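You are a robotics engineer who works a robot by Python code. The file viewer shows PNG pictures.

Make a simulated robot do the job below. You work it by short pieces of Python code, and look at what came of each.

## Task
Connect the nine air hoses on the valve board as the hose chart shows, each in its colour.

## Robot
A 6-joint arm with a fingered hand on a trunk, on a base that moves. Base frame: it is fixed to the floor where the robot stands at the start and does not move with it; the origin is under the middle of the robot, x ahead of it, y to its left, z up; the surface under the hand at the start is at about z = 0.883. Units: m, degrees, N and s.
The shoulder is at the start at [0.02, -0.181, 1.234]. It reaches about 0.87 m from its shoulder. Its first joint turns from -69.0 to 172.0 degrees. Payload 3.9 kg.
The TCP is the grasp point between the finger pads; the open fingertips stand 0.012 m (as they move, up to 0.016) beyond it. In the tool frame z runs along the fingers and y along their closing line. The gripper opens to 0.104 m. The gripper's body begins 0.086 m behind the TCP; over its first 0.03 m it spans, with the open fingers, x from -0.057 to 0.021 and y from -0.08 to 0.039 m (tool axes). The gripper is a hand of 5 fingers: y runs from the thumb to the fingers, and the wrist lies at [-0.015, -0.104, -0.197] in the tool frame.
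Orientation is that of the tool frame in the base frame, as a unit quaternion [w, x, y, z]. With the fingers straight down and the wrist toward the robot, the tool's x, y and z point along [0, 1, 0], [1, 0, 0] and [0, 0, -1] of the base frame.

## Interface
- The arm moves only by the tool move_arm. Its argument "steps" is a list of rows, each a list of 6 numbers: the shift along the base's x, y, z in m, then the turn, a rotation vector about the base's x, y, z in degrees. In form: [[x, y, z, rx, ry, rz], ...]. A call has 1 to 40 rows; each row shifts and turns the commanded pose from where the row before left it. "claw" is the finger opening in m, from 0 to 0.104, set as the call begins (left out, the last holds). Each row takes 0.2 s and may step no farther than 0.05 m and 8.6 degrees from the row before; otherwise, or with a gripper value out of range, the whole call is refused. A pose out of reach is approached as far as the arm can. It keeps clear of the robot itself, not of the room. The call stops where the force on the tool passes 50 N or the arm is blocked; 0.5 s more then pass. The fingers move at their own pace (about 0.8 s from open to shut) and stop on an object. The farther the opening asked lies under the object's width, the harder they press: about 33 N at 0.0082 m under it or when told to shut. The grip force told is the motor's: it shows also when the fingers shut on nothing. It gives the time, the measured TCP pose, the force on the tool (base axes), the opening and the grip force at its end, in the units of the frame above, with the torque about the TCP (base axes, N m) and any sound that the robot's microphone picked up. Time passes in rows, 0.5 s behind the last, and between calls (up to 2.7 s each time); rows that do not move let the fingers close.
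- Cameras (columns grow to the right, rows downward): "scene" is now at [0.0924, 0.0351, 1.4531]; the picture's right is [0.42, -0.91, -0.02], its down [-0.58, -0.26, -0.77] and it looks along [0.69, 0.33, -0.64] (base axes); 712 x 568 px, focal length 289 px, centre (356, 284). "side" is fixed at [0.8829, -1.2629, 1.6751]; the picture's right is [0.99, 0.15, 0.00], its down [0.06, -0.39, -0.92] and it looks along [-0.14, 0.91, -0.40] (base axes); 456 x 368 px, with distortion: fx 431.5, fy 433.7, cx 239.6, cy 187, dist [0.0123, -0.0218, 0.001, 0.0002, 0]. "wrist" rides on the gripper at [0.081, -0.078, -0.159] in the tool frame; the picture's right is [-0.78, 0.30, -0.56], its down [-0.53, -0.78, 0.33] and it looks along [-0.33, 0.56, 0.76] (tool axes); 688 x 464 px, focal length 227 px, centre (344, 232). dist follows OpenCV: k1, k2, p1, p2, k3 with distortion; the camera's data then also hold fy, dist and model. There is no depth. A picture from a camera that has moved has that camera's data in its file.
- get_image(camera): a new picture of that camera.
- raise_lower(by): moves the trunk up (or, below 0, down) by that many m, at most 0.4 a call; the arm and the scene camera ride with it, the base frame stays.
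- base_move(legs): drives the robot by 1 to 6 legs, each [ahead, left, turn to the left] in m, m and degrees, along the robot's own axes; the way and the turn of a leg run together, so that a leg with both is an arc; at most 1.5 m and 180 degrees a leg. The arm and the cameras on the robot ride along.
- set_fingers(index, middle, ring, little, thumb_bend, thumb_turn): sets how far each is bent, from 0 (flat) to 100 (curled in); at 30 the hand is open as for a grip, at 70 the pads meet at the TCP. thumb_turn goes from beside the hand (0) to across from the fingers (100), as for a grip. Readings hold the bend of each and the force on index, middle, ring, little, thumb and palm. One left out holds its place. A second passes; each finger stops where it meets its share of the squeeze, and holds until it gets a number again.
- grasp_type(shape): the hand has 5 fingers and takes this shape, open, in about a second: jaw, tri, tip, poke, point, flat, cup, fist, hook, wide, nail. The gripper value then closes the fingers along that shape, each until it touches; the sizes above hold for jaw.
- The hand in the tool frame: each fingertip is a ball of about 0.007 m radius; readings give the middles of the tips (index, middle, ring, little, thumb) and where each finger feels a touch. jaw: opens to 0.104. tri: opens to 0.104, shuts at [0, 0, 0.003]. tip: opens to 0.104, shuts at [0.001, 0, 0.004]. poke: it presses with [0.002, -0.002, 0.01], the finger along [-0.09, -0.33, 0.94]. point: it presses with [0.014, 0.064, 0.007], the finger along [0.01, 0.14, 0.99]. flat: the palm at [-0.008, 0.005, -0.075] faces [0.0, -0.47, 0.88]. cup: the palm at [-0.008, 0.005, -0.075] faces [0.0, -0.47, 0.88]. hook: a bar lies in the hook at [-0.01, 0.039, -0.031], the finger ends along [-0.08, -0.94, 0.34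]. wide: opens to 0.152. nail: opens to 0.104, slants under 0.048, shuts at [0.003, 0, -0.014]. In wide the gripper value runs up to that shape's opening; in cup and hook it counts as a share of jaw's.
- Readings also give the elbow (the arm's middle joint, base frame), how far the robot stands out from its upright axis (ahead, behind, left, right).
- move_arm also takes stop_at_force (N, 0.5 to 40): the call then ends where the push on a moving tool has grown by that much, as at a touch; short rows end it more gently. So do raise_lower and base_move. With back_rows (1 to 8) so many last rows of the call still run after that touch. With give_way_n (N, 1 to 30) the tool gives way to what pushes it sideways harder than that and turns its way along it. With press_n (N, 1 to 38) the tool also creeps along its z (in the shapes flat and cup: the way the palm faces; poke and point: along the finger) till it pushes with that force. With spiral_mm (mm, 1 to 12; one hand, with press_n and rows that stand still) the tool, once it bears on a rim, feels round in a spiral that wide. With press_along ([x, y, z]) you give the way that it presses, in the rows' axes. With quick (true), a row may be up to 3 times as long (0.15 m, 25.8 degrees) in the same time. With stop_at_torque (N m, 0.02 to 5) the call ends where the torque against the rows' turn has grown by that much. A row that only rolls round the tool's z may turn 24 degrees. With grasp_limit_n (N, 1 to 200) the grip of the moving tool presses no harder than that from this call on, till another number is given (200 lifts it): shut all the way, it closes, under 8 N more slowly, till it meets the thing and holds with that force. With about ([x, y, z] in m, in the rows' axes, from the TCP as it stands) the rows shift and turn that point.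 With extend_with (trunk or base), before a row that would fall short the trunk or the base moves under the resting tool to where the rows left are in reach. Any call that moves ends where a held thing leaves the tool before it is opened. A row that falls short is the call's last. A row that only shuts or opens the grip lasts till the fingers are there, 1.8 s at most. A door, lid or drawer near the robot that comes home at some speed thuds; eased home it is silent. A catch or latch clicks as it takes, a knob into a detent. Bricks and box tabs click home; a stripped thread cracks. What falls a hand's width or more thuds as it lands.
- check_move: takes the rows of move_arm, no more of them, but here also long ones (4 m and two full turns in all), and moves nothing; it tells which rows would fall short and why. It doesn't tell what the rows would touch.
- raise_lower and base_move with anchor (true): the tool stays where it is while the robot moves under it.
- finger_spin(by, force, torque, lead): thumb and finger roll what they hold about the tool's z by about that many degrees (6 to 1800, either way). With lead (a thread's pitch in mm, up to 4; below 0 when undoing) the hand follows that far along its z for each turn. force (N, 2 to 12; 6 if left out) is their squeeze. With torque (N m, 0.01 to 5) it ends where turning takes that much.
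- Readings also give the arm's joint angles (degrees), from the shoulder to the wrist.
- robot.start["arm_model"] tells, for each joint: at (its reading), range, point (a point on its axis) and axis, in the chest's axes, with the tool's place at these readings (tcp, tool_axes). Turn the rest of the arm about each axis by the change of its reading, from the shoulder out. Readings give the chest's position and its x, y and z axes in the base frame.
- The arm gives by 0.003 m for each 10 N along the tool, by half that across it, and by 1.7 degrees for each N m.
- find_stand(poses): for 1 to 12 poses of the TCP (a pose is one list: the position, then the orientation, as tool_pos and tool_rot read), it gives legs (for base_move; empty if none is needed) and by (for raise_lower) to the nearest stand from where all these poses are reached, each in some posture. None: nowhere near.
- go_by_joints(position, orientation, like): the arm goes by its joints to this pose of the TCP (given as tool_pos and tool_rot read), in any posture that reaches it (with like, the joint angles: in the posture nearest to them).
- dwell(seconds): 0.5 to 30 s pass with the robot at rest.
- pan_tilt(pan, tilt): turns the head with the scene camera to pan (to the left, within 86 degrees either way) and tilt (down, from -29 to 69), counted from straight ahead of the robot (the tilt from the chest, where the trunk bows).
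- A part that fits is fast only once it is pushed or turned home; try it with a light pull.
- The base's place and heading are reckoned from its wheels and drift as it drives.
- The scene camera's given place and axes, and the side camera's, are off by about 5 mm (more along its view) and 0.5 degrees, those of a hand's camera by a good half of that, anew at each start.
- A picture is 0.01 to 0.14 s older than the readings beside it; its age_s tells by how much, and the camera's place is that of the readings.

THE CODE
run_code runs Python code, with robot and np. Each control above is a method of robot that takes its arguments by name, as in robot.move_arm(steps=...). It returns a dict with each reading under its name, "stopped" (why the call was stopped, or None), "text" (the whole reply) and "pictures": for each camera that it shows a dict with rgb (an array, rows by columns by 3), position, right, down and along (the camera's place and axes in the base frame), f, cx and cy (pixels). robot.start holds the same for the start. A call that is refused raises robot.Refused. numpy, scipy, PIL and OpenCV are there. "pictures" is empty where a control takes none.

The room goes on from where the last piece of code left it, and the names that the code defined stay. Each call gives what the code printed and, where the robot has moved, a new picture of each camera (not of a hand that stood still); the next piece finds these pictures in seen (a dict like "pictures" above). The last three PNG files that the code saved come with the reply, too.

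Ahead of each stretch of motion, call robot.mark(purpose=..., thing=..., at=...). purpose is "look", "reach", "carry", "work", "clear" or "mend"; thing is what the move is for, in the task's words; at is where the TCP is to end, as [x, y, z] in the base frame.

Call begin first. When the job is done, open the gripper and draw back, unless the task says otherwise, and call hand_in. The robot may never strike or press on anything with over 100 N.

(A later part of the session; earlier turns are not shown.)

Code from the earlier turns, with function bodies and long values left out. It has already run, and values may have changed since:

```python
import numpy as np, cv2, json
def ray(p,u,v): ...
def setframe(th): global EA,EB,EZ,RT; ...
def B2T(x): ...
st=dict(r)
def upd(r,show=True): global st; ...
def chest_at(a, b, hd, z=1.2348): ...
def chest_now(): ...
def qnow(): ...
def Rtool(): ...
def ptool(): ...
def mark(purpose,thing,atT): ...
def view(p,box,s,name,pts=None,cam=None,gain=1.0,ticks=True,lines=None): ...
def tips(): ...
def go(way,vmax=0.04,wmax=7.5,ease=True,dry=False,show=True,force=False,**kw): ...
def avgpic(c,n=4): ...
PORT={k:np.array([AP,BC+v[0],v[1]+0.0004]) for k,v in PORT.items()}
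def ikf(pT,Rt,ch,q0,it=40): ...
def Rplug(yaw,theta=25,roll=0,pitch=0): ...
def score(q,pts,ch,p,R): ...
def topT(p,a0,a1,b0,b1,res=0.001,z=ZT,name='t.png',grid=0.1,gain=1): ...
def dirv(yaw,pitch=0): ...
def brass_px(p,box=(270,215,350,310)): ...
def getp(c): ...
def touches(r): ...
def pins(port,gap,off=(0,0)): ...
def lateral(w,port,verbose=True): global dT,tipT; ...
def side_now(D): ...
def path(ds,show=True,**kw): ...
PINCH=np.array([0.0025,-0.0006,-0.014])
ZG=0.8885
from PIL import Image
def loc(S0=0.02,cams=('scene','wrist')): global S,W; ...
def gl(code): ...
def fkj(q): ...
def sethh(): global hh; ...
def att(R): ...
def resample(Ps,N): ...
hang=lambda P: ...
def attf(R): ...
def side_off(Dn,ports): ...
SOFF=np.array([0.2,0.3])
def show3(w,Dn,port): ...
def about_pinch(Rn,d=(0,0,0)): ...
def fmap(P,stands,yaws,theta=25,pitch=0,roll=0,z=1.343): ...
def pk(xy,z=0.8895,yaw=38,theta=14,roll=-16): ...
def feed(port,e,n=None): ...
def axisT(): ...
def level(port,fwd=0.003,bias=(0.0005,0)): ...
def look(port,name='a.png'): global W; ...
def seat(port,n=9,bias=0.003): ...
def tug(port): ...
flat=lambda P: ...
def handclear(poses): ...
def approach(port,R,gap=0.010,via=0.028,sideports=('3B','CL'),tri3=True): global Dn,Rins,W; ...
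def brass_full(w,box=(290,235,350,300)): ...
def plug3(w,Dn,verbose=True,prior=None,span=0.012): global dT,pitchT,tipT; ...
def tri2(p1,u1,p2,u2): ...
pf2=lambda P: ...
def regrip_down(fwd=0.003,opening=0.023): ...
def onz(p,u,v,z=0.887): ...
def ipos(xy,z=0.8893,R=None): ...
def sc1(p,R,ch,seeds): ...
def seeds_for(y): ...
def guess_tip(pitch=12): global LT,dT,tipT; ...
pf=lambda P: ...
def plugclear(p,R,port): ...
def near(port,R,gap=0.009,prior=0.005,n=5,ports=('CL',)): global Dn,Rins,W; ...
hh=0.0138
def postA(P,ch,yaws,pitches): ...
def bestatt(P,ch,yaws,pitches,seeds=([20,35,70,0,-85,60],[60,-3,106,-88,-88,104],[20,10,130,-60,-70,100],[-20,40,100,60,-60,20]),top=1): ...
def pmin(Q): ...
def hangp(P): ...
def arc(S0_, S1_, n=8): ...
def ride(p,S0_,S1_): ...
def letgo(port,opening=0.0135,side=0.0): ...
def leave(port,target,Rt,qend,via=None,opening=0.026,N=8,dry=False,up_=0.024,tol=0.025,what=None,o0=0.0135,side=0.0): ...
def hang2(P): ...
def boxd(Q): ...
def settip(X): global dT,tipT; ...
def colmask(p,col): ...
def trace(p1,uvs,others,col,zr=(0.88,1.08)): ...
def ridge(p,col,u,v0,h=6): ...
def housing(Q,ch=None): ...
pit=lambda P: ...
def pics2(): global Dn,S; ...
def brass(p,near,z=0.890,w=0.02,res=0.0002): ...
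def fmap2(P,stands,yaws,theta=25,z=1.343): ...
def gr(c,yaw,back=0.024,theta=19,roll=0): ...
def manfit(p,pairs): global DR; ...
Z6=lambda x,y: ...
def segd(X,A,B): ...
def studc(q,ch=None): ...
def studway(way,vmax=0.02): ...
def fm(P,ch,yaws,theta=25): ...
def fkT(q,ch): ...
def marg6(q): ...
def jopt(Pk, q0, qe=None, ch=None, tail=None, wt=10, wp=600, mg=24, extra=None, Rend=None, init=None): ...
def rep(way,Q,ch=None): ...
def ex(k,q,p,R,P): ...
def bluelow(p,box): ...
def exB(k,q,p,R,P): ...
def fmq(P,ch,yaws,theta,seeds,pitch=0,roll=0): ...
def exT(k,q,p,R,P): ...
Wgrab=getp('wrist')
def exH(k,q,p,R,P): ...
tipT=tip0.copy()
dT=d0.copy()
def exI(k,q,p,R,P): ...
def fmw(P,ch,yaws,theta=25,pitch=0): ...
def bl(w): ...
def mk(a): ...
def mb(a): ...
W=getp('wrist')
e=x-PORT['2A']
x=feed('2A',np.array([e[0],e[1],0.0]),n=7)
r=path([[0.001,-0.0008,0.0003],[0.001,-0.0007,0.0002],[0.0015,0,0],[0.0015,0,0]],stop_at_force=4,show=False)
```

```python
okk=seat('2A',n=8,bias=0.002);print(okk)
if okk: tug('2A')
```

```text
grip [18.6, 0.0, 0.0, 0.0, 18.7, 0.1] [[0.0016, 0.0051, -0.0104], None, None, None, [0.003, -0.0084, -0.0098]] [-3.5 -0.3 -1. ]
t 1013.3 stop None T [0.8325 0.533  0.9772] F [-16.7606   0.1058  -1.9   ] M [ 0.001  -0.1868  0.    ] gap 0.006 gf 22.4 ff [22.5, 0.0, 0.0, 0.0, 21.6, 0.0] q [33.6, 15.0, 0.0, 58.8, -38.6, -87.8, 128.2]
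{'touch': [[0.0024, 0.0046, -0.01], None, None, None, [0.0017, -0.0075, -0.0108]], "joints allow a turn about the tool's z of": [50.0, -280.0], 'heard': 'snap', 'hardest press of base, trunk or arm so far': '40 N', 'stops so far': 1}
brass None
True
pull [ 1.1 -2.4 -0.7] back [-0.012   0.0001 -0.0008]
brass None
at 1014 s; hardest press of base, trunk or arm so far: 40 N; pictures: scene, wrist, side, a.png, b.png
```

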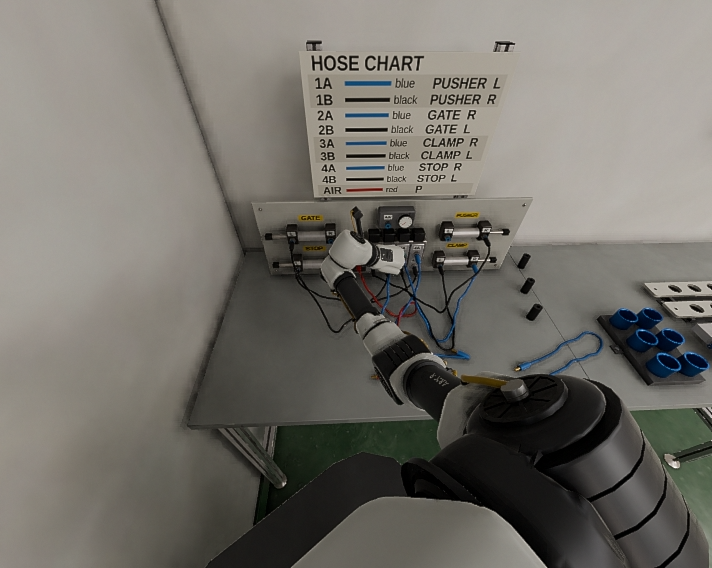

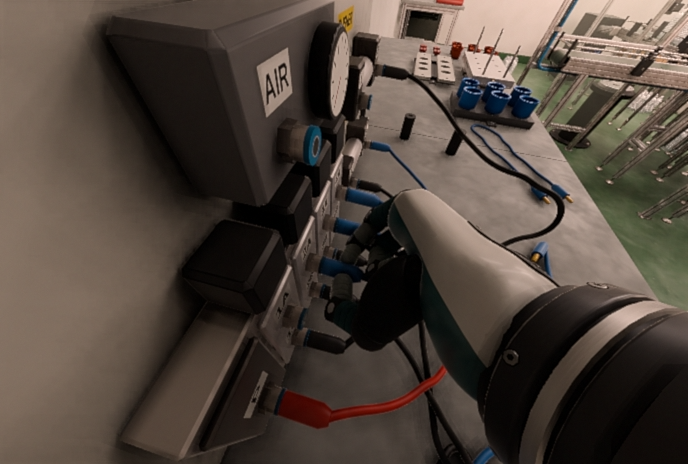

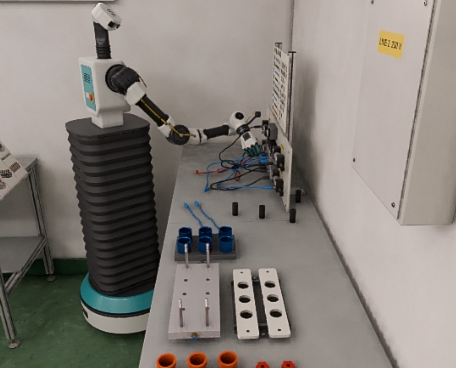

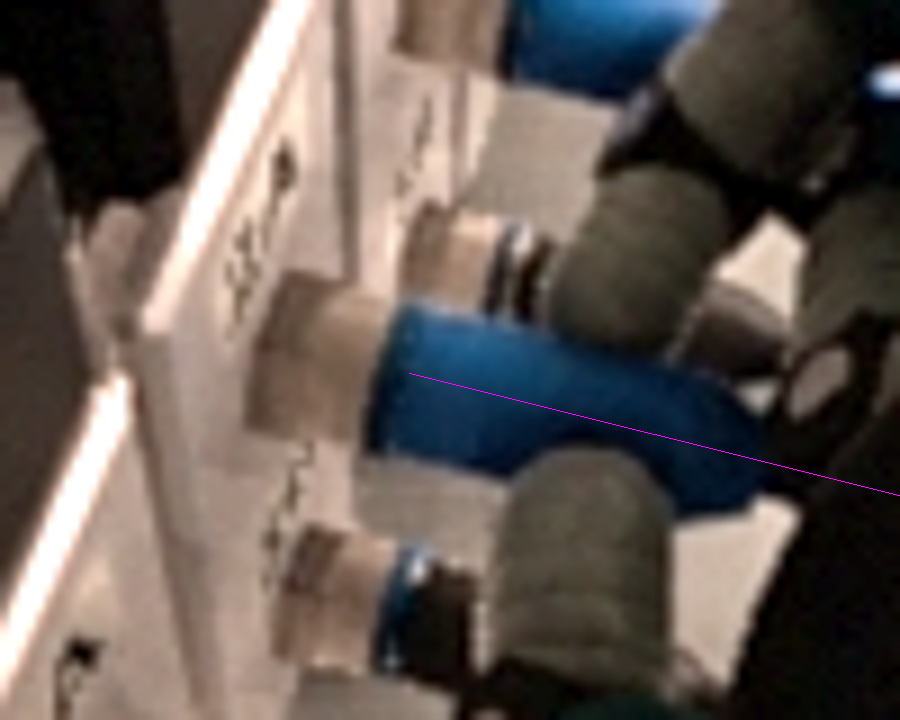

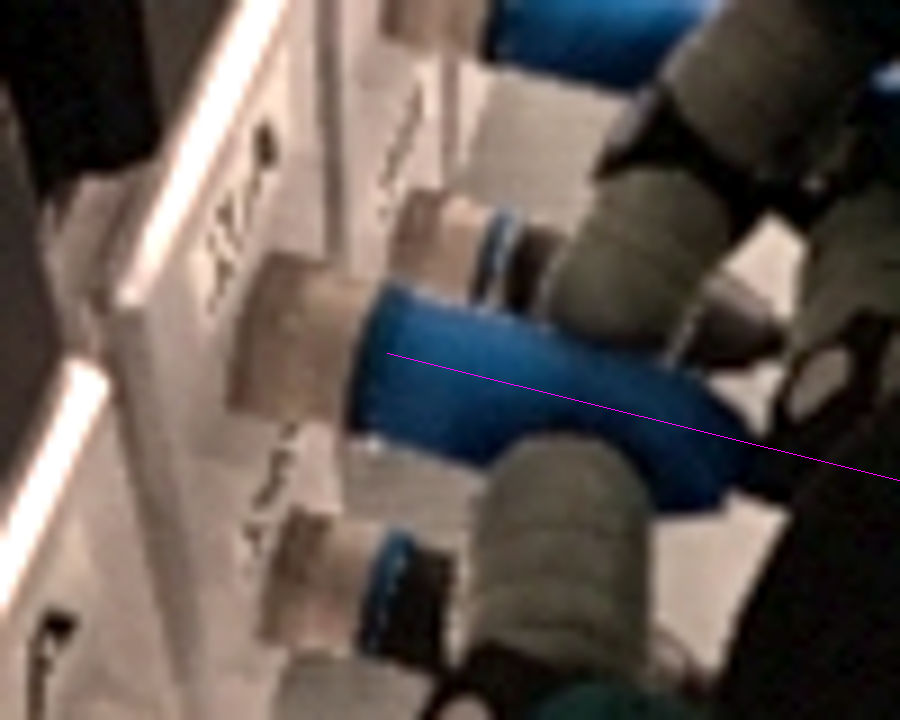

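```python
ch=chest_now()
for y in (0,15,30):
  for th,ro in ((14,-8),(22,-8),(22,0)):
    row=[]
    for xy in ((0.571,0.432),(0.49,0.41)):
        p,R=pk(xy,z=0.8883,yaw=y,theta=th,roll=ro);q,e,pts=ikf(p,R,ch,[-16,14,110,-25,-95,130]);row.append('.' if e>2e-3 else (round(score(q,pts,ch,p,R)),q.round().astype(int).tolist()))
    print(y,th,ro,*row)
pK,RK=pk((0.571,0.432),z=0.945,yaw=12,theta=22,roll=-6);qK,e,_=ikf(pK,RK,ch,[-16,14,110,-25,-95,130]);print(qK,e)
leave('2A',pK,RK,qK,via=[ptool()+[-0.06,0,0.055],np.array([0.65,0.48,1.01])],dry=True)
```

```text
0 14 -8 (6, [-13, 20, 107, -26, -109, 123]) (7, [-29, 18, 119, -28, -108, 128])
0 22 -8 (13, [-18, 18, 109, -32, -102, 129]) (15, [-33, 15, 119, -35, -100, 134])
0 22 0 (14, [-21, 24, 114, -19, -101, 135]) (16, [-37, 23, 125, -22, -99, 141])
15 14 -8 (17, [-21, 23, 113, -26, -98, 117]) (19, [-37, 21, 123, -29, -96, 123])
15 22 -8 (25, [-26, 22, 114, -30, -90, 124]) (21, [-42, 20, 123, -35, -87, 131])
15 22 0 (25, [-30, 30, 118, -16, -90, 131]) (17, [-47, 29, 127, -22, -86, 139])
30 14 -8 (27, [-30, 29, 117, -23, -86, 114]) (19, [-47, 28, 125, -28, -83, 122])
30 22 -8 (27, [-36, 30, 117, -26, -77, 124]) (14, [-52, 29, 124, -34, -74, 133])
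30 22 0 (24, [-40, 40, 120, -13, -76, 131]) (8, [-58, 42, 127, -22, -73, 144])
[ -25.8288   29.1821  124.2247  -21.6116 -102.5666  125.403 ] 9.355162482017501e-05
[0.789 0.534 1.013] [ 4  8 -6] [ 23  16  81 -38 -94 117] off 0.009 clr 0.11
[0.757 0.525 1.02 ] [10  8 -8] [ 15  17  94 -37 -94 111] off 0.01 clr 0.11
[0.721 0.511 1.017] [ 15   7 -11] [  6  19 104 -36 -94 108] off 0.006 clr 0.12
[0.686 0.495 1.012] [ 19   5 -13] [ -3  22 112 -34 -94 108] off 0.005 clr 0.14
[0.655 0.481 1.002] [ 21   4 -13] [-11  24 118 -32 -94 110] off 0.01 clr 0.15
[0.626 0.467 0.985] [ 21   2 -11] [-17  26 121 -29 -95 114] off 0.007 clr 0.15
[0.598 0.452 0.965] [18  0 -8] [-22  28 123 -26 -97 119] off 0.006 clr 0.15
[0.567 0.432 0.947] [12 -3 -6] [ -26   29  124  -22 -103  125] off 0.0 clr 0.16
rows 11 err 0.0 qmin [ -26.   15.   62.  -39. -103.  108.] qmax [ 32.  29. 124. -22. -89. 127.] qend [ -26.   29.  124.  -22. -103.  125.] step 13.0 elbow minz 1.033 wrist max a,b 0.712 0.657
    hand a<=0.831 (end 0.576) z>=0.955 b<=0.606 | cam a<=0.827
at 1014 s; hardest press of base, trunk or arm so far: 40 N; pictures: scene, wrist, side
```

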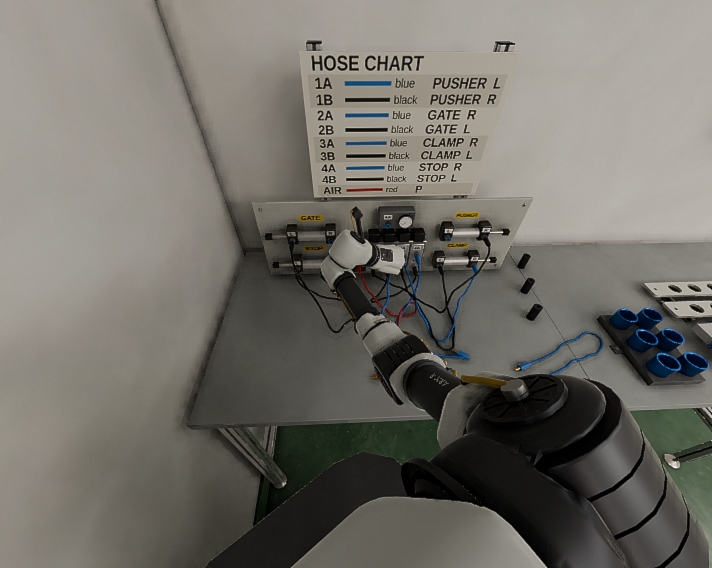

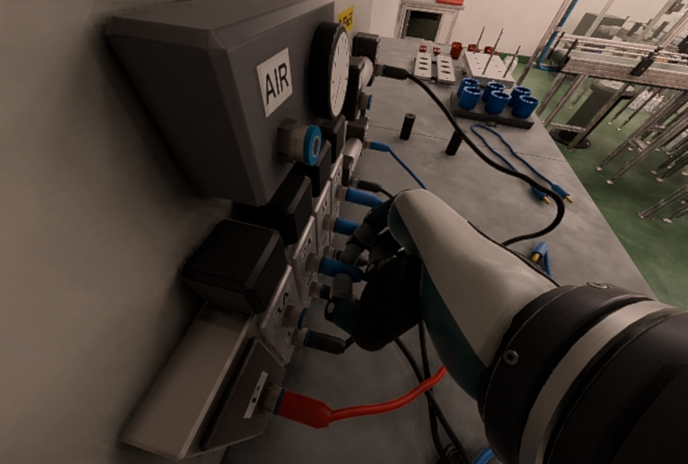

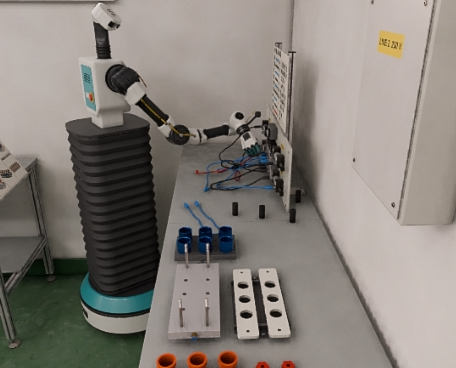

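```python
r=path([[-0.002,-0.0008,0],[-0.0015,0,0],[0,0,0],[0,0,0]],show=False);print('pull',(np.array(r['mean force'])@RT).round(1),look('2A','b.png'))
okk=leave('2A',pK,RK,qK,via=[ptool()+[-0.06,0,0.055],np.array([0.65,0.48,1.01])],o0=0.015,side=0.0,opening=0.018,what=('far blue hose: its folded free plug',pK-[0,0,0.055]))
print(okk,st['stopped'],ptool())
if okk and not st['stopped'] and ptool()[2]>0.935:
    upd(robot.grasp_type(shape='poke'));print(st['fingertips'][0])
    W=getp('wrist');S=getp('scene');topT(W,0.44,0.66,0.30,0.56,0.0003,z=0.885,name='a.png',grid=0.02,gain=1.8)
```

```text
brass None
pull [ 8.5 -2.2 -1.3] None
rows 11 err 0.0 qmin [ -26.   15.   64.  -38. -103.  107.] qmax [ 31.  29. 125. -22. -90. 127.] qend [ -26.   29.  125.  -22. -103.  125.] step 12.0 elbow minz 1.032 wrist max a,b 0.712 0.656
    hand a<=0.831 (end 0.576) z>=0.955 b<=0.605 | cam a<=0.826
open 0.014 [0.0, 0.0, 0.1, 0.1, 0.0, 0.1] [ 0.2 -0.6 -0.5]
t 1020.4 stop None T [0.5665 0.4315 0.9463] F [ 0.1581 -0.5612 -0.2   ] M [ 0.014  -0.0246  0.    ] gap 0.0182 gf 0.1 ff [0.1, 0.0, 0.0, 0.0, 0.0, 0.0] q [-25.6, 29.0, 0.0, 124.6, -21.8, -103.0, 125.0]
{"joints allow a turn about the tool's z of": [20.0, -50.0], 'hardest press of base, trunk or arm so far': '40 N', 'stops so far': 1}
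True None [0.5665 0.4315 0.9463]
t 1022.0 stop None T [0.5664 0.4318 0.9464] F [0.5612 0.1581 0.4   ] M [ 0.0202  0.036  -0.01  ] gap 0.0001 gf 0.0 ff [0.1, 0.0, 0.0, 0.0, 0.0, 0.1] q [-25.6, 28.9, 0.0, 124.6, -21.8, -103.0, 125.0]
{'hardest press of base, trunk or arm so far': '40 N', 'stops so far': 1}
[0.0011, 0.0073, 0.0044]
at 1022 s; hardest press of base, trunk or arm so far: 40 N; pictures: scene, wrist, side, b.png, a.png
```

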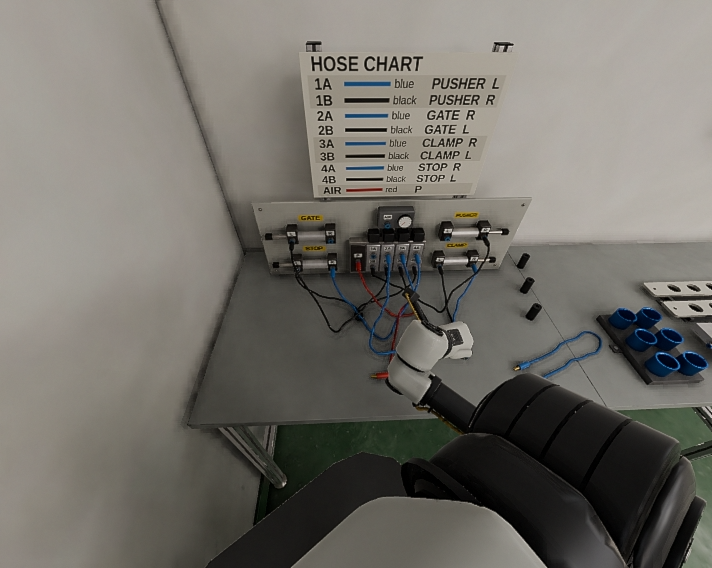

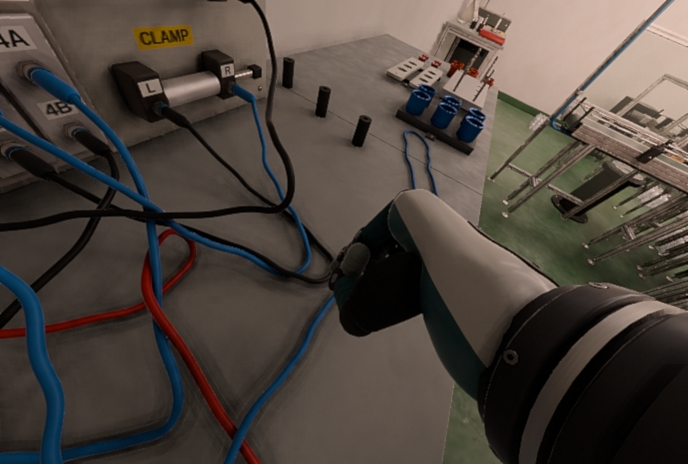

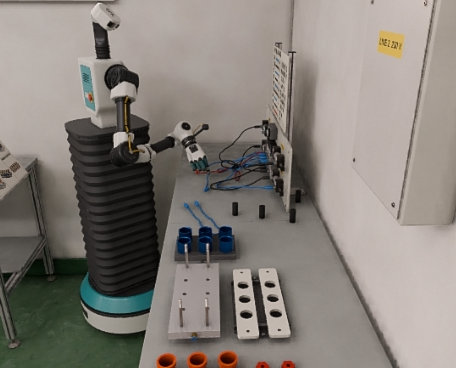

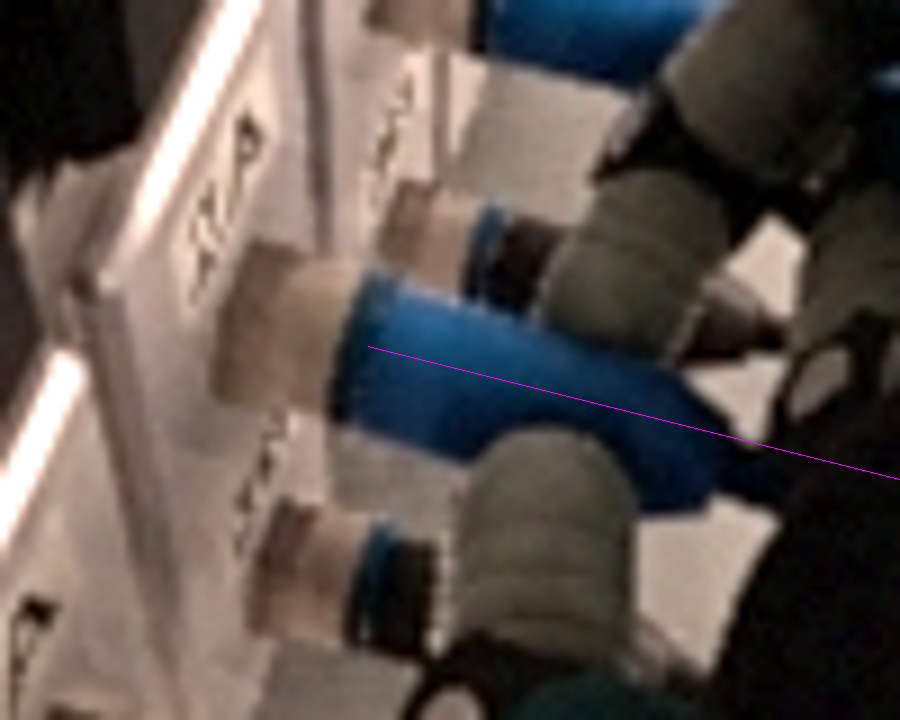

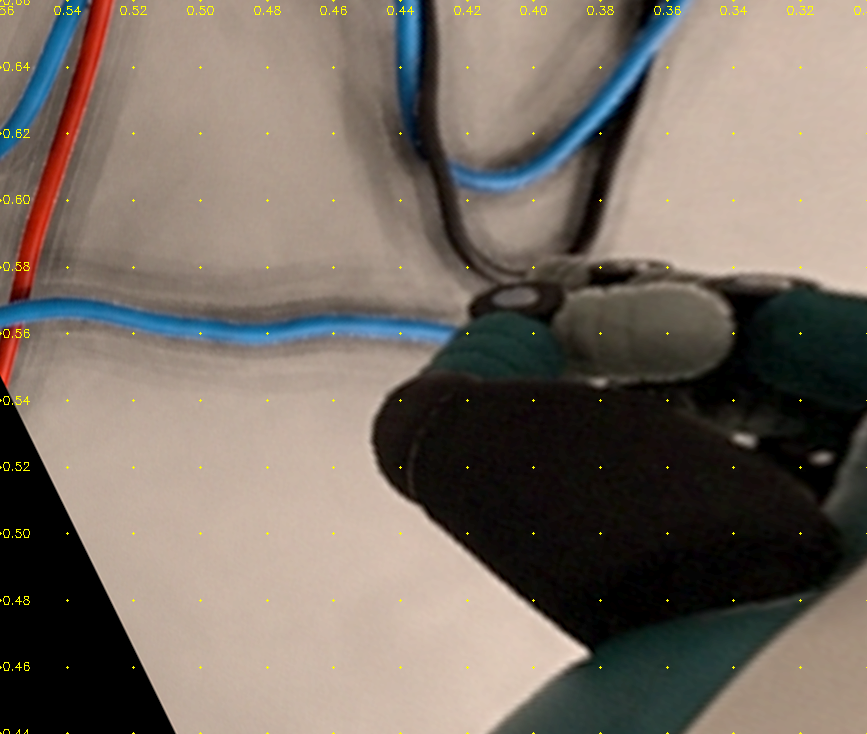

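```python
pb,Rb=pk((0.5748,0.438),z=0.8885,yaw=14,theta=22,roll=-6);pc,Rc=pk((0.508,0.425),z=0.8887,yaw=14,theta=22,roll=-6)
mark('mend','far blue hose: unfold its free plug',pc)
r=go([(pb+[0,0,0.015],Rb,0.004),(pb,Rb)],vmax=0.02,show=False);print(r['stopped'],tips()[0],r['finger forces'],(np.array(r['wrist_force'])@RT).round(1))
if not r['stopped'] and max(r['finger forces'])<5:
    r=go([(pc,Rc)],vmax=0.010);print(tips()[0])
W=getp('wrist');S=getp('scene');Dn=side_now(avgpic('side',3));a=topT(W,0.42,0.64,0.30,0.56,0.0003,z=0.885,name=None,grid=0.02,gain=1.8);b=view(Dn,(175,160,235,204),16.7,None,gain=1.3)
Image.fromarray(np.hstack([a[:730],b[:730]])).save('a.png')
```

```text
None [0.5756 0.4366 0.89  ] [0.0, 0.0, 0.0, 0.0, 0.0, 0.0] [ 0.   0.5 -0.3]
rows 9 err 0.0 qmin [-36.  19. 114. -32. -91. 124.] qmax [-25.  22. 121. -27. -89. 128.] qend [-36.  19. 121. -32. -89. 128.] step 2.0 elbow minz 1.051 wrist max a,b 0.455 0.534
    hand a<=0.579 (end 0.514) z>=0.899 b<=0.501 | cam a<=0.576
t 1027.4 stop None T [0.5035 0.4253 0.891 ] F [ 0.2718  0.2369 -0.3   ] M [0.   0.   0.01] gap 0.0001 gf 0.1 ff [0.0, 0.0, 0.0, 0.0, 0.1, 0.0] q [-36.8, 18.5, 0.0, 121.8, -33.2, -88.9, 128.1]
{"joints allow a turn about the tool's z of": [40.0, -70.0], 'hardest press of base, trunk or arm so far': '40 N', 'stops so far': 1}
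[0.5065 0.4251 0.8893]
at 1027 s; hardest press of base, trunk or arm so far: 40 N; pictures: scene, wrist, side, a.png
```

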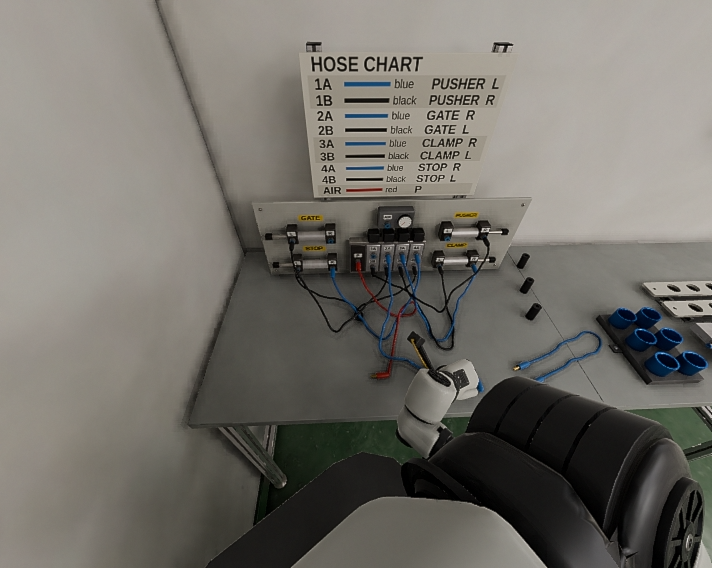

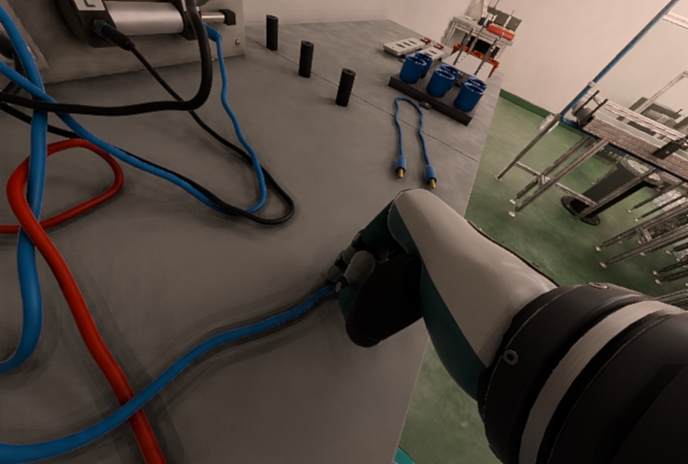

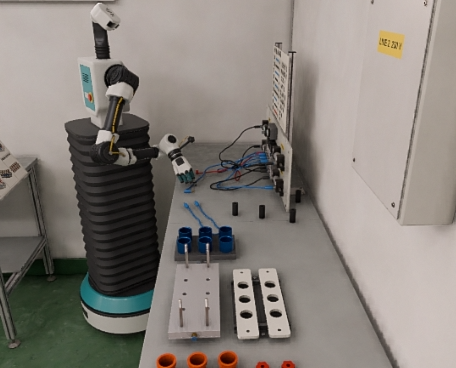

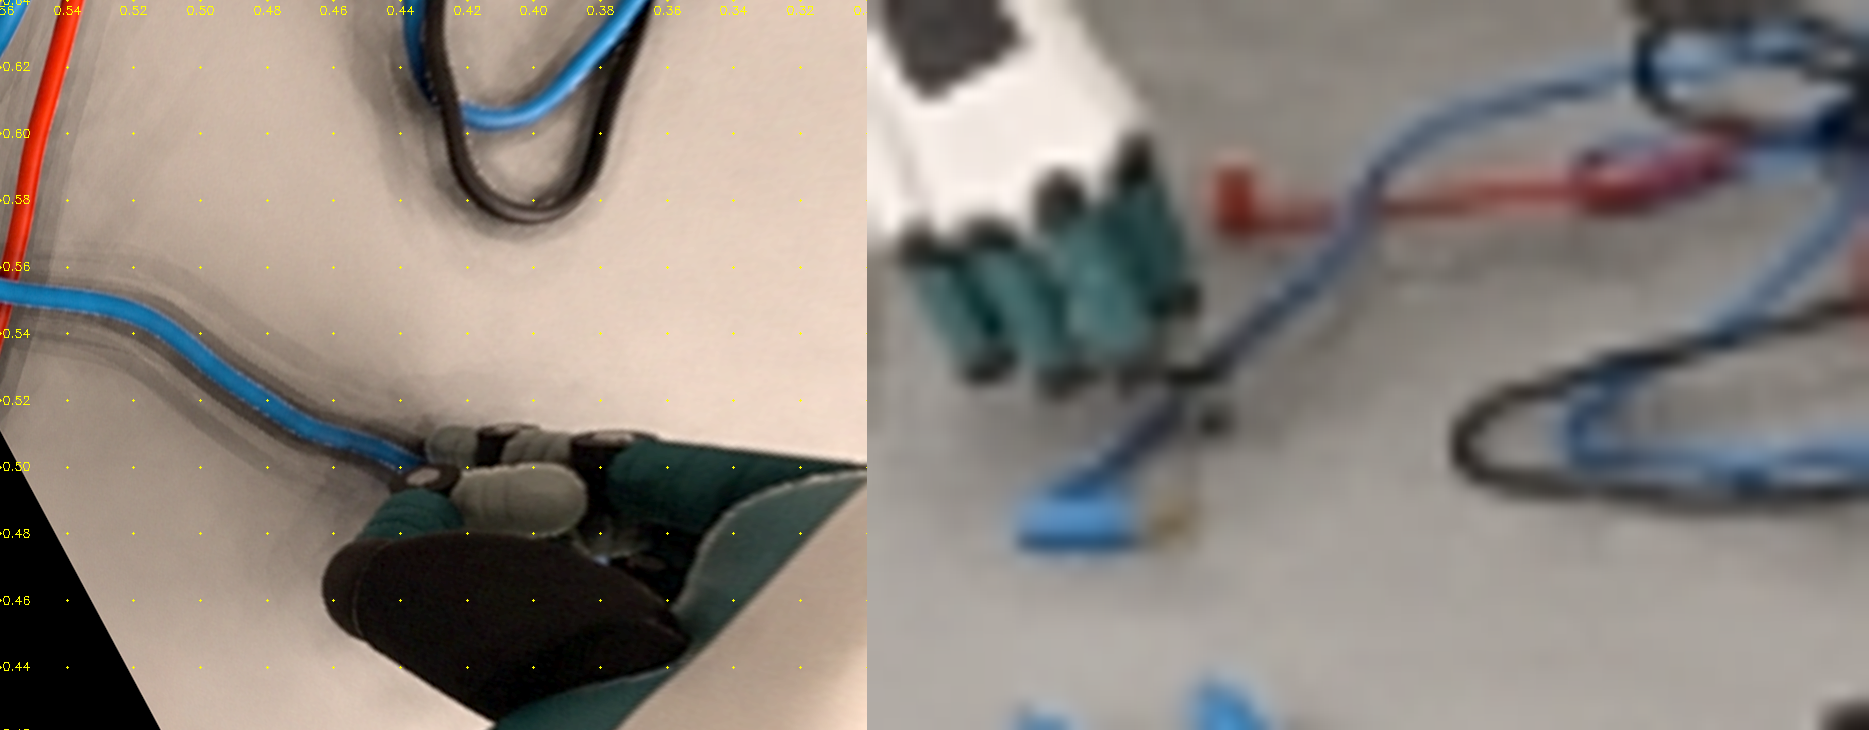

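```python
for u in ((235.5,191.5),(175+(1020-867)/16.7,160+528/16.7),(175+(1165-867)/16.7,160+522/16.7))[1:]:
    o,d=ray(Dn,u[0]-SOFF[0],u[1]-SOFF[1]);print(B2T(o+d*(0.887-o[2])/d[2]).round(3))
ch=chest_now()
for th in (25,):
  for roll in (0,4,8):
    print(roll,fmq([0.482,0.36,0.874],ch,(-10,0,8,16,24),th,[qnow()],roll=roll))
for s_ in ((0.085,0.66,30),(0.07,0.68,33),(0.09,0.65,33)):
    print(s_,fmq([0.482,0.36,0.874],chest_at(*s_,1.343),(0,8,16),25,[qnow()],roll=5))
```

```text
[0.458 0.356 0.887]
[0.497 0.358 0.887]
0 [(13, [-41, 31, 121, -14, -99, 159]), (15, [-47, 34, 122, -16, -90, 156]), (13, [-53, 38, 122, -18, -83, 156]), (7, [-59, 43, 122, -19, -76, 158]), (0, [-65, 50, 121, -22, -69, 163])]
4 [(7, [-45, 36, 123, -8, -96, 165]), (8, [-52, 40, 124, -10, -87, 163]), (7, [-57, 45, 124, -12, -80, 164]), (1, [-64, 52, 123, -15, -73, 168]), '.']
8 ['.', '.', '.', '.', '.']
(0.085, 0.66, 30) [(20, [-42, 33, 122, -13, -88, 152]), (18, [-47, 37, 122, -14, -81, 151]), (13, [-53, 42, 123, -14, -74, 152])]
(0.07, 0.68, 33) [(4, [-51, 46, 122, -5, -85, 167]), (3, [-57, 52, 122, -7, -77, 169]), '.']
(0.09, 0.65, 33) [(15, [-46, 33, 123, -14, -89, 156]), (15, [-51, 37, 124, -14, -82, 156]), (9, [-57, 42, 124, -16, -75, 157])]
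at 1027 s; hardest press of base, trunk or arm so far: 40 N; pictures: none, as the robot has not moved
```

```python
c=np.array([0.497,0.358]);Rg=Rplug(3,roll=2);pg=np.r_[c-dirv(3)[:2]*0.022,ZG]-Rg@PINCH
Rup=Rplug(5,roll=-3,pitch=3)
way=[(ptool()+[0.003,0,0.018],Rtool(),0.008),(pg+[0.006,0.004,0.05],Rup)]
if go(way,dry=True,vmax=0.025):
    mark('reach','far blue hose: plug for GATE R',pg)
    r=go(way,vmax=0.025,show=False)
    if not r['stopped'] and ptool()[2]>0.92:
        upd(robot.grasp_type(shape='nail'),False)
        r=go([(pg+[0,0,0.03],Rg)],vmax=0.005,claw=0.026,grasp_limit_n=8,show=False);print(r['stopped'],r['finger_gap'],qnow())
        W=getp('wrist');topT(W,0.42,0.54,0.31,0.43,0.00015,z=0.887,name='a.png',grid=0.01,gain=2);print(brass(W,c,z=0.887))
```

```text
rows 7 err 0.0 qmin [-56.  19. 122. -33. -94. 127.] qmax [-36.  45. 131. -16. -89. 163.] qend [-56.  45. 131. -16. -94. 163.] step 13.0 elbow minz 1.07 wrist max a,b 0.389 0.523
    hand a<=0.514 (end 0.491) z>=0.902 b<=0.490 | cam a<=0.510
None 0.0258 [-59.7  50.5 130.3  -8.8 -90.1 171. ]
Traceback (most recent call last):
  File "code428", line 10, in <module>
    W=getp('wrist');topT(W,0.42,0.54,0.31,0.43,0.00015,z=0.887,name='a.png',grid=0.01,gain=2);print(brass(W,c,z=0.887))
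                                                                                                    ~~~~~^^^^^^^^^^^^^
  File "code347", line 4, in brass
    n,L,stt,ce=cv2.connectedComponentsWithStats(M);k=1+np.argmax(stt[1:,4]);yy,xx=np.nonzero(L==k)
                                                       ~~~~~~~~~^^^^^^^^^^^
ValueError: attempt to get argmax of an empty sequence
at 1032 s; hardest press of base, trunk or arm so far: 40 N; pictures: scene, wrist, side, a.png
```

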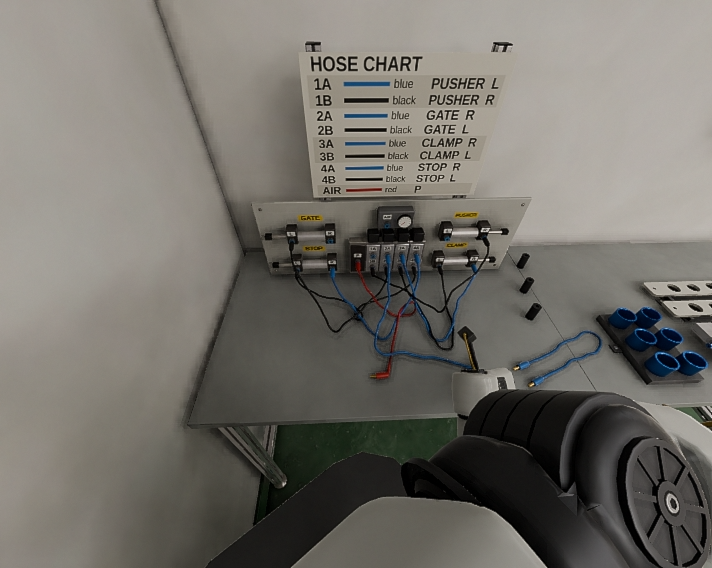

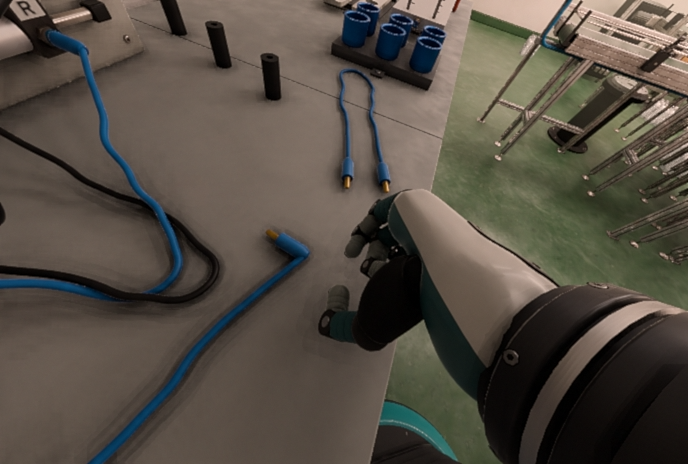

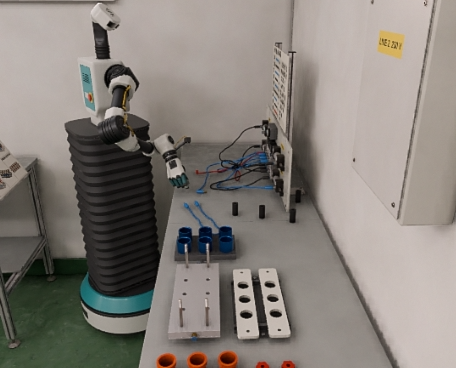

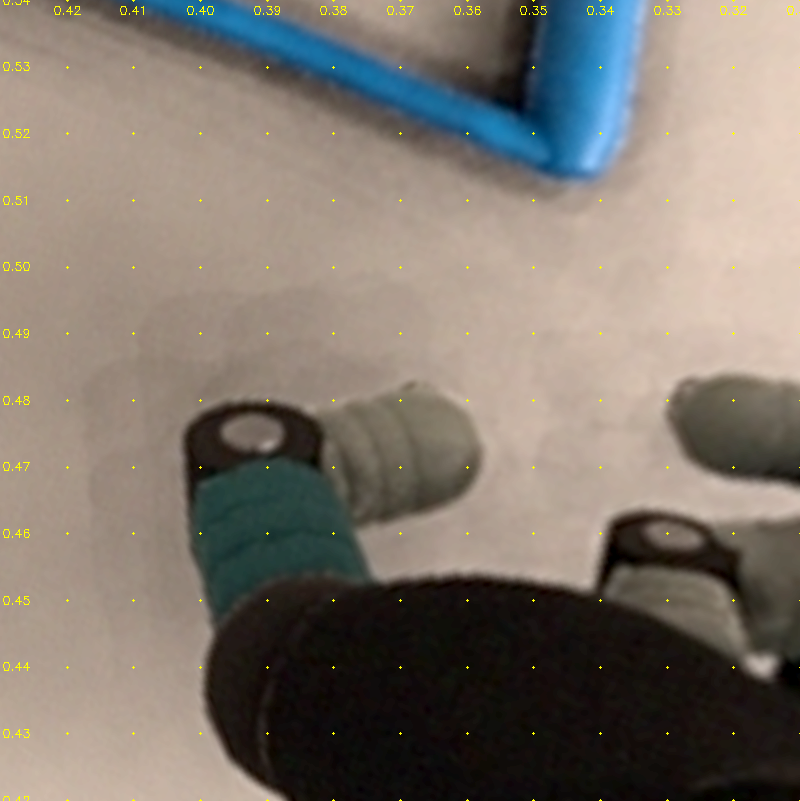

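```python
topT(W,0.49,0.61,0.30,0.44,0.00015,z=0.887,name='a.png',grid=0.01,gain=2);c,ya,sz=brass(W,(0.556,0.34),z=0.887);print(c,ya,sz)
for roll in (0,4):
    print(roll,fmq([0.539,0.342,0.874],ch,(-18,-12,-6,0),25,[[-30,27,116,-19,-95,144]],roll=roll))
```

```text
[0.5544 0.3391] 166.11248834026287 [0.0058 0.0111]
0 [(9, [-31, 38, 112, -3, -103, 163]), (11, [-35, 40, 114, -4, -99, 161]), (12, [-39, 42, 115, -5, -94, 160]), (12, [-43, 45, 116, -6, -88, 159])]
4 [(2, [-35, 43, 115, 4, -100, 169]), (4, [-39, 45, 116, 2, -95, 168]), (4, [-44, 48, 117, 2, -90, 167]), (4, [-48, 52, 118, 1, -84, 168])]
at 1032 s; hardest press of base, trunk or arm so far: 40 N; pictures: a.png
```

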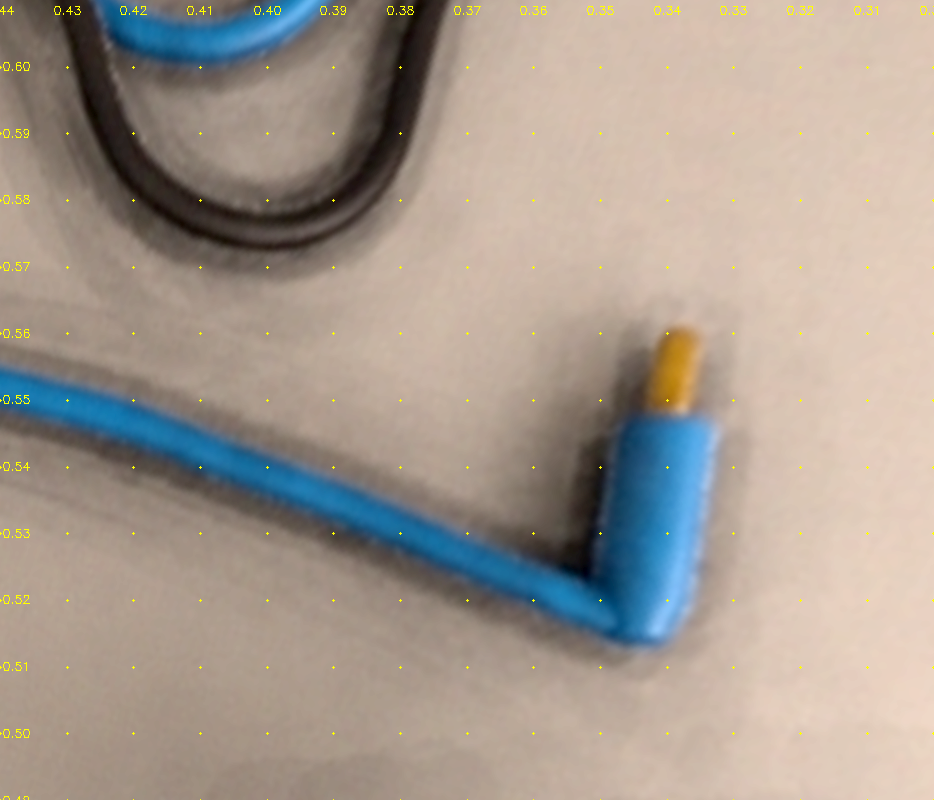

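```python
def pinchat(pin,R,hover=0.018,lim=8):
    global Wgrab
    pg=np.r_[pin[0],pin[1],ZG]-R@PINCH
    r=go([(pg+[0,0,hover],R,0.006),(pg+[0,0,0.002],R)],vmax=0.015,show=False);print(r['stopped'],r['finger_gap'],tips()[[0,4]].round(4),r['finger forces'])
    W0=getp('wrist')
    if not r['stopped']:
        if max(r['finger forces'])<1.5:
            r=path([[0,0,-0.0015]]*5,stop_at_force=3.0,show=False);print('down',bool(r['stopped']),tips()[[0,4]].round(4),r['finger forces'])
        if tips()[[0,4],2].max()<0.8915:
            r=path([[0,0,0]]*6,claw=0,grasp_limit_n=lim,press_n=3.5,press_along=[0,0,-1]);print(tips()[[0,4]],touches(r))
    Wgrab=getp('wrist');print(brass_px(Wgrab,(285,235,350,300)))
    Image.fromarray(np.hstack([view(w,(270,220,380,350),6,None,gain=2.2) for w in (W0,Wgrab)])).save('a.png');return r
pin=c-dirv(-6.2)[:2]*0.0205;Rg=Rplug(-12,roll=0.5)
mark('reach','far blue hose: plug for GATE R',np.r_[pin,ZG]-Rg@PINCH)
r=pinchat(pin,Rg)
```

```text
None 0.0262 [[0.5286 0.3202 0.8918]
 [0.536  0.3603 0.893 ]] [0.0, 0.0, 0.0, 0.0, 0.0, 0.0]
down True [[0.5283 0.3196 0.8873]
 [0.5358 0.3597 0.8887]] [0.0, 0.1, 0.0, 0.0, 0.0, 0.0]
t 1039.5 stop None T [0.536  0.3384 0.8736] F [-0.4288 -1.956   3.4   ] M [0.0035 0.0509 0.02  ] gap 0.0066 gf 7.8 ff [12.1, 0.1, 0.0, 0.1, 8.7, 0.0] q [-38.1, 42.4, 0.0, 116.0, -1.4, -97.8, 164.4]
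{'mean force': [-0.52, -0.96, 3.58], 'touch': [[0.0025, 0.0058, -0.0117], None, None, None, [0.0057, -0.0087, -0.0126]], "joints allow a turn about the tool's z of": [0.0, -80.0], 'hardest press of base, trunk or arm so far': '40 N', 'stops so far': 1}
[[0.5313 0.3303 0.8866]
 [0.5348 0.3523 0.8888]] [[0.5322, 0.3331, 0.8852], None, None, None, [0.5376, 0.3468, 0.8875]]
(array([319.6, 266.8]), np.float64(10.3), array([ 8. , 17.3]))
at 1040 s; hardest press of base, trunk or arm so far: 40 N; pictures: scene, wrist, side, a.png
```

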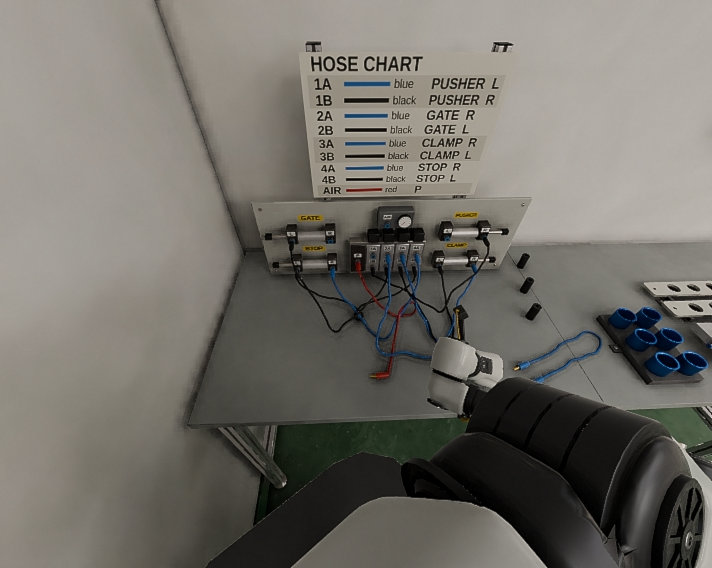

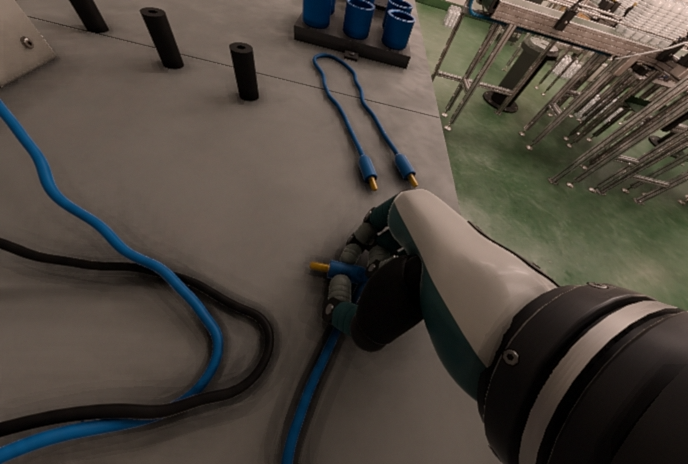

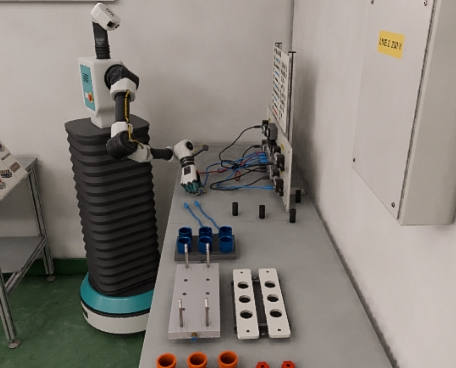

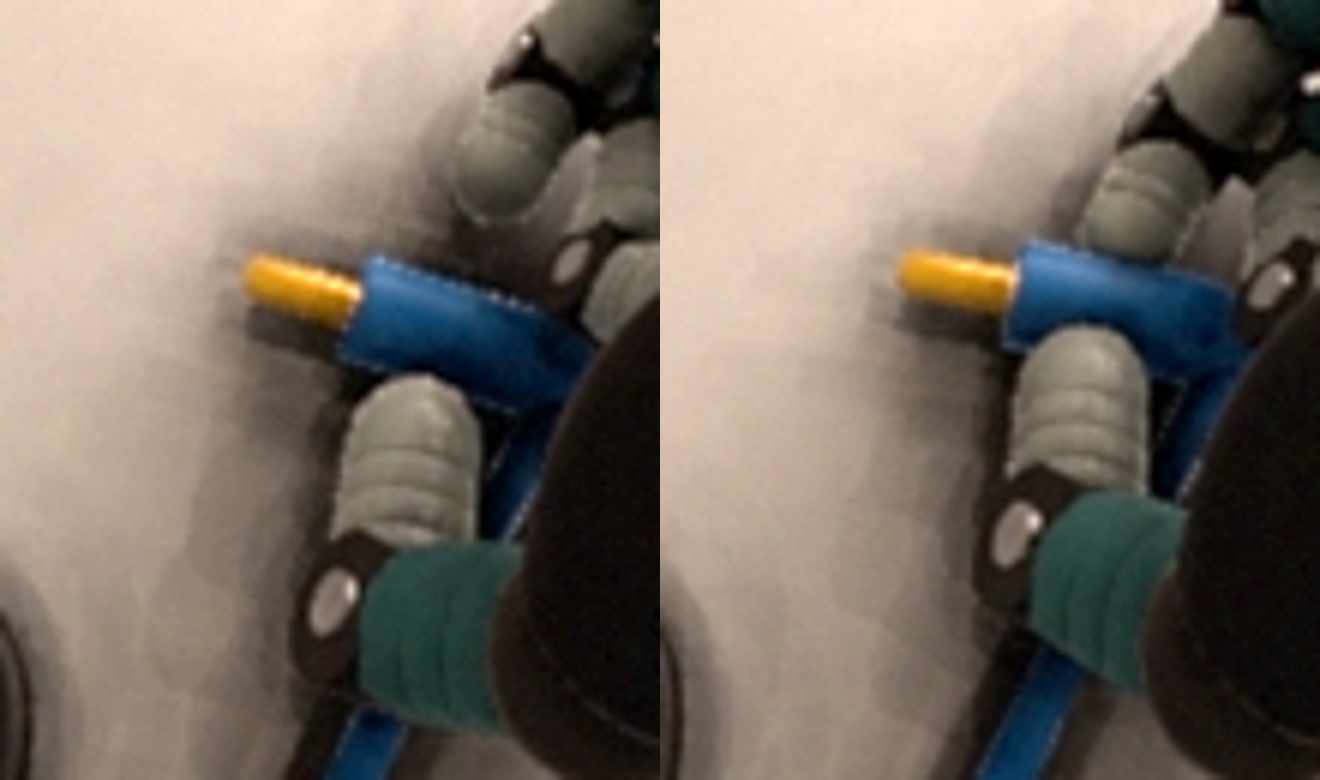

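```python
sethh();lateral(Wgrab,'GR');tip0=tipT.copy();d0=dT.copy();ch=chest_now();print(hh,dT)
yw=np.degrees(np.arctan2(*(Rplug(0)@dT)[[1,0]]));print('in-hand yaw',yw)
for y in (-yw,-yw/2):
  for roll in (0,-8,8):
    Rins=Rplug(y,roll=roll);row=[]
    for g in (0.02,-0.02):
        p=pins('GR',g);s,q=sc1(p,Rins,ch,list(seeds_for(0))[:2]);row.append((round(s),None if q is None else q.round().astype(int).tolist()))
    print(round(y),roll,row)
for s_ in ((0.11,0.70,38),(0.11,0.71,42)):
    Rins=Rplug(-yw);print(s_,[(round(s),None if q is None else q.round().astype(int).tolist()) for s,q in [sc1(pins('GR',g),Rins,chest_at(*s_,1.343),list(seeds_for(0))[:2]) for g in (0.02,-0.02)]])
```

```text
tip-port mm [-283.8 -365.4 -162.6] yaw,pitch [-1.1 -0.3] tipT [ 0.0271 -0.0081 -0.0012] [ 8.  17.3]
0.012729005816125488 [ 0.8868 -0.189   0.4219]
in-hand yaw 10.89218086035332
-11 0 [(12, [55, -1, 39, -44, -103, 136]), (-99, None)]
-11 -8 [(6, [60, -2, 26, -49, -102, 139]), (-99, None)]
-11 8 [(11, [52, 0, 49, -38, -104, 135]), (8, [62, 2, 28, -36, -95, 140])]
-5 0 [(13, [51, -1, 46, -45, -102, 129]), (4, [62, 1, 24, -43, -93, 136])]
-5 -8 [(14, [54, -2, 37, -51, -101, 131]), (-99, None)]
-5 8 [(13, [49, 0, 54, -38, -102, 129]), (17, [58, 2, 37, -36, -95, 133])]
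(0.11, 0.7, 38) [(5, [44, 6, 58, -40, -110, 131]), (12, [52, 8, 42, -39, -103, 134])]
(0.11, 0.71, 42) [(1, [40, 12, 65, -36, -114, 130]), (8, [47, 14, 51, -35, -107, 132])]
at 1040 s; hardest press of base, trunk or arm so far: 40 N; pictures: none, as the robot has not moved
```

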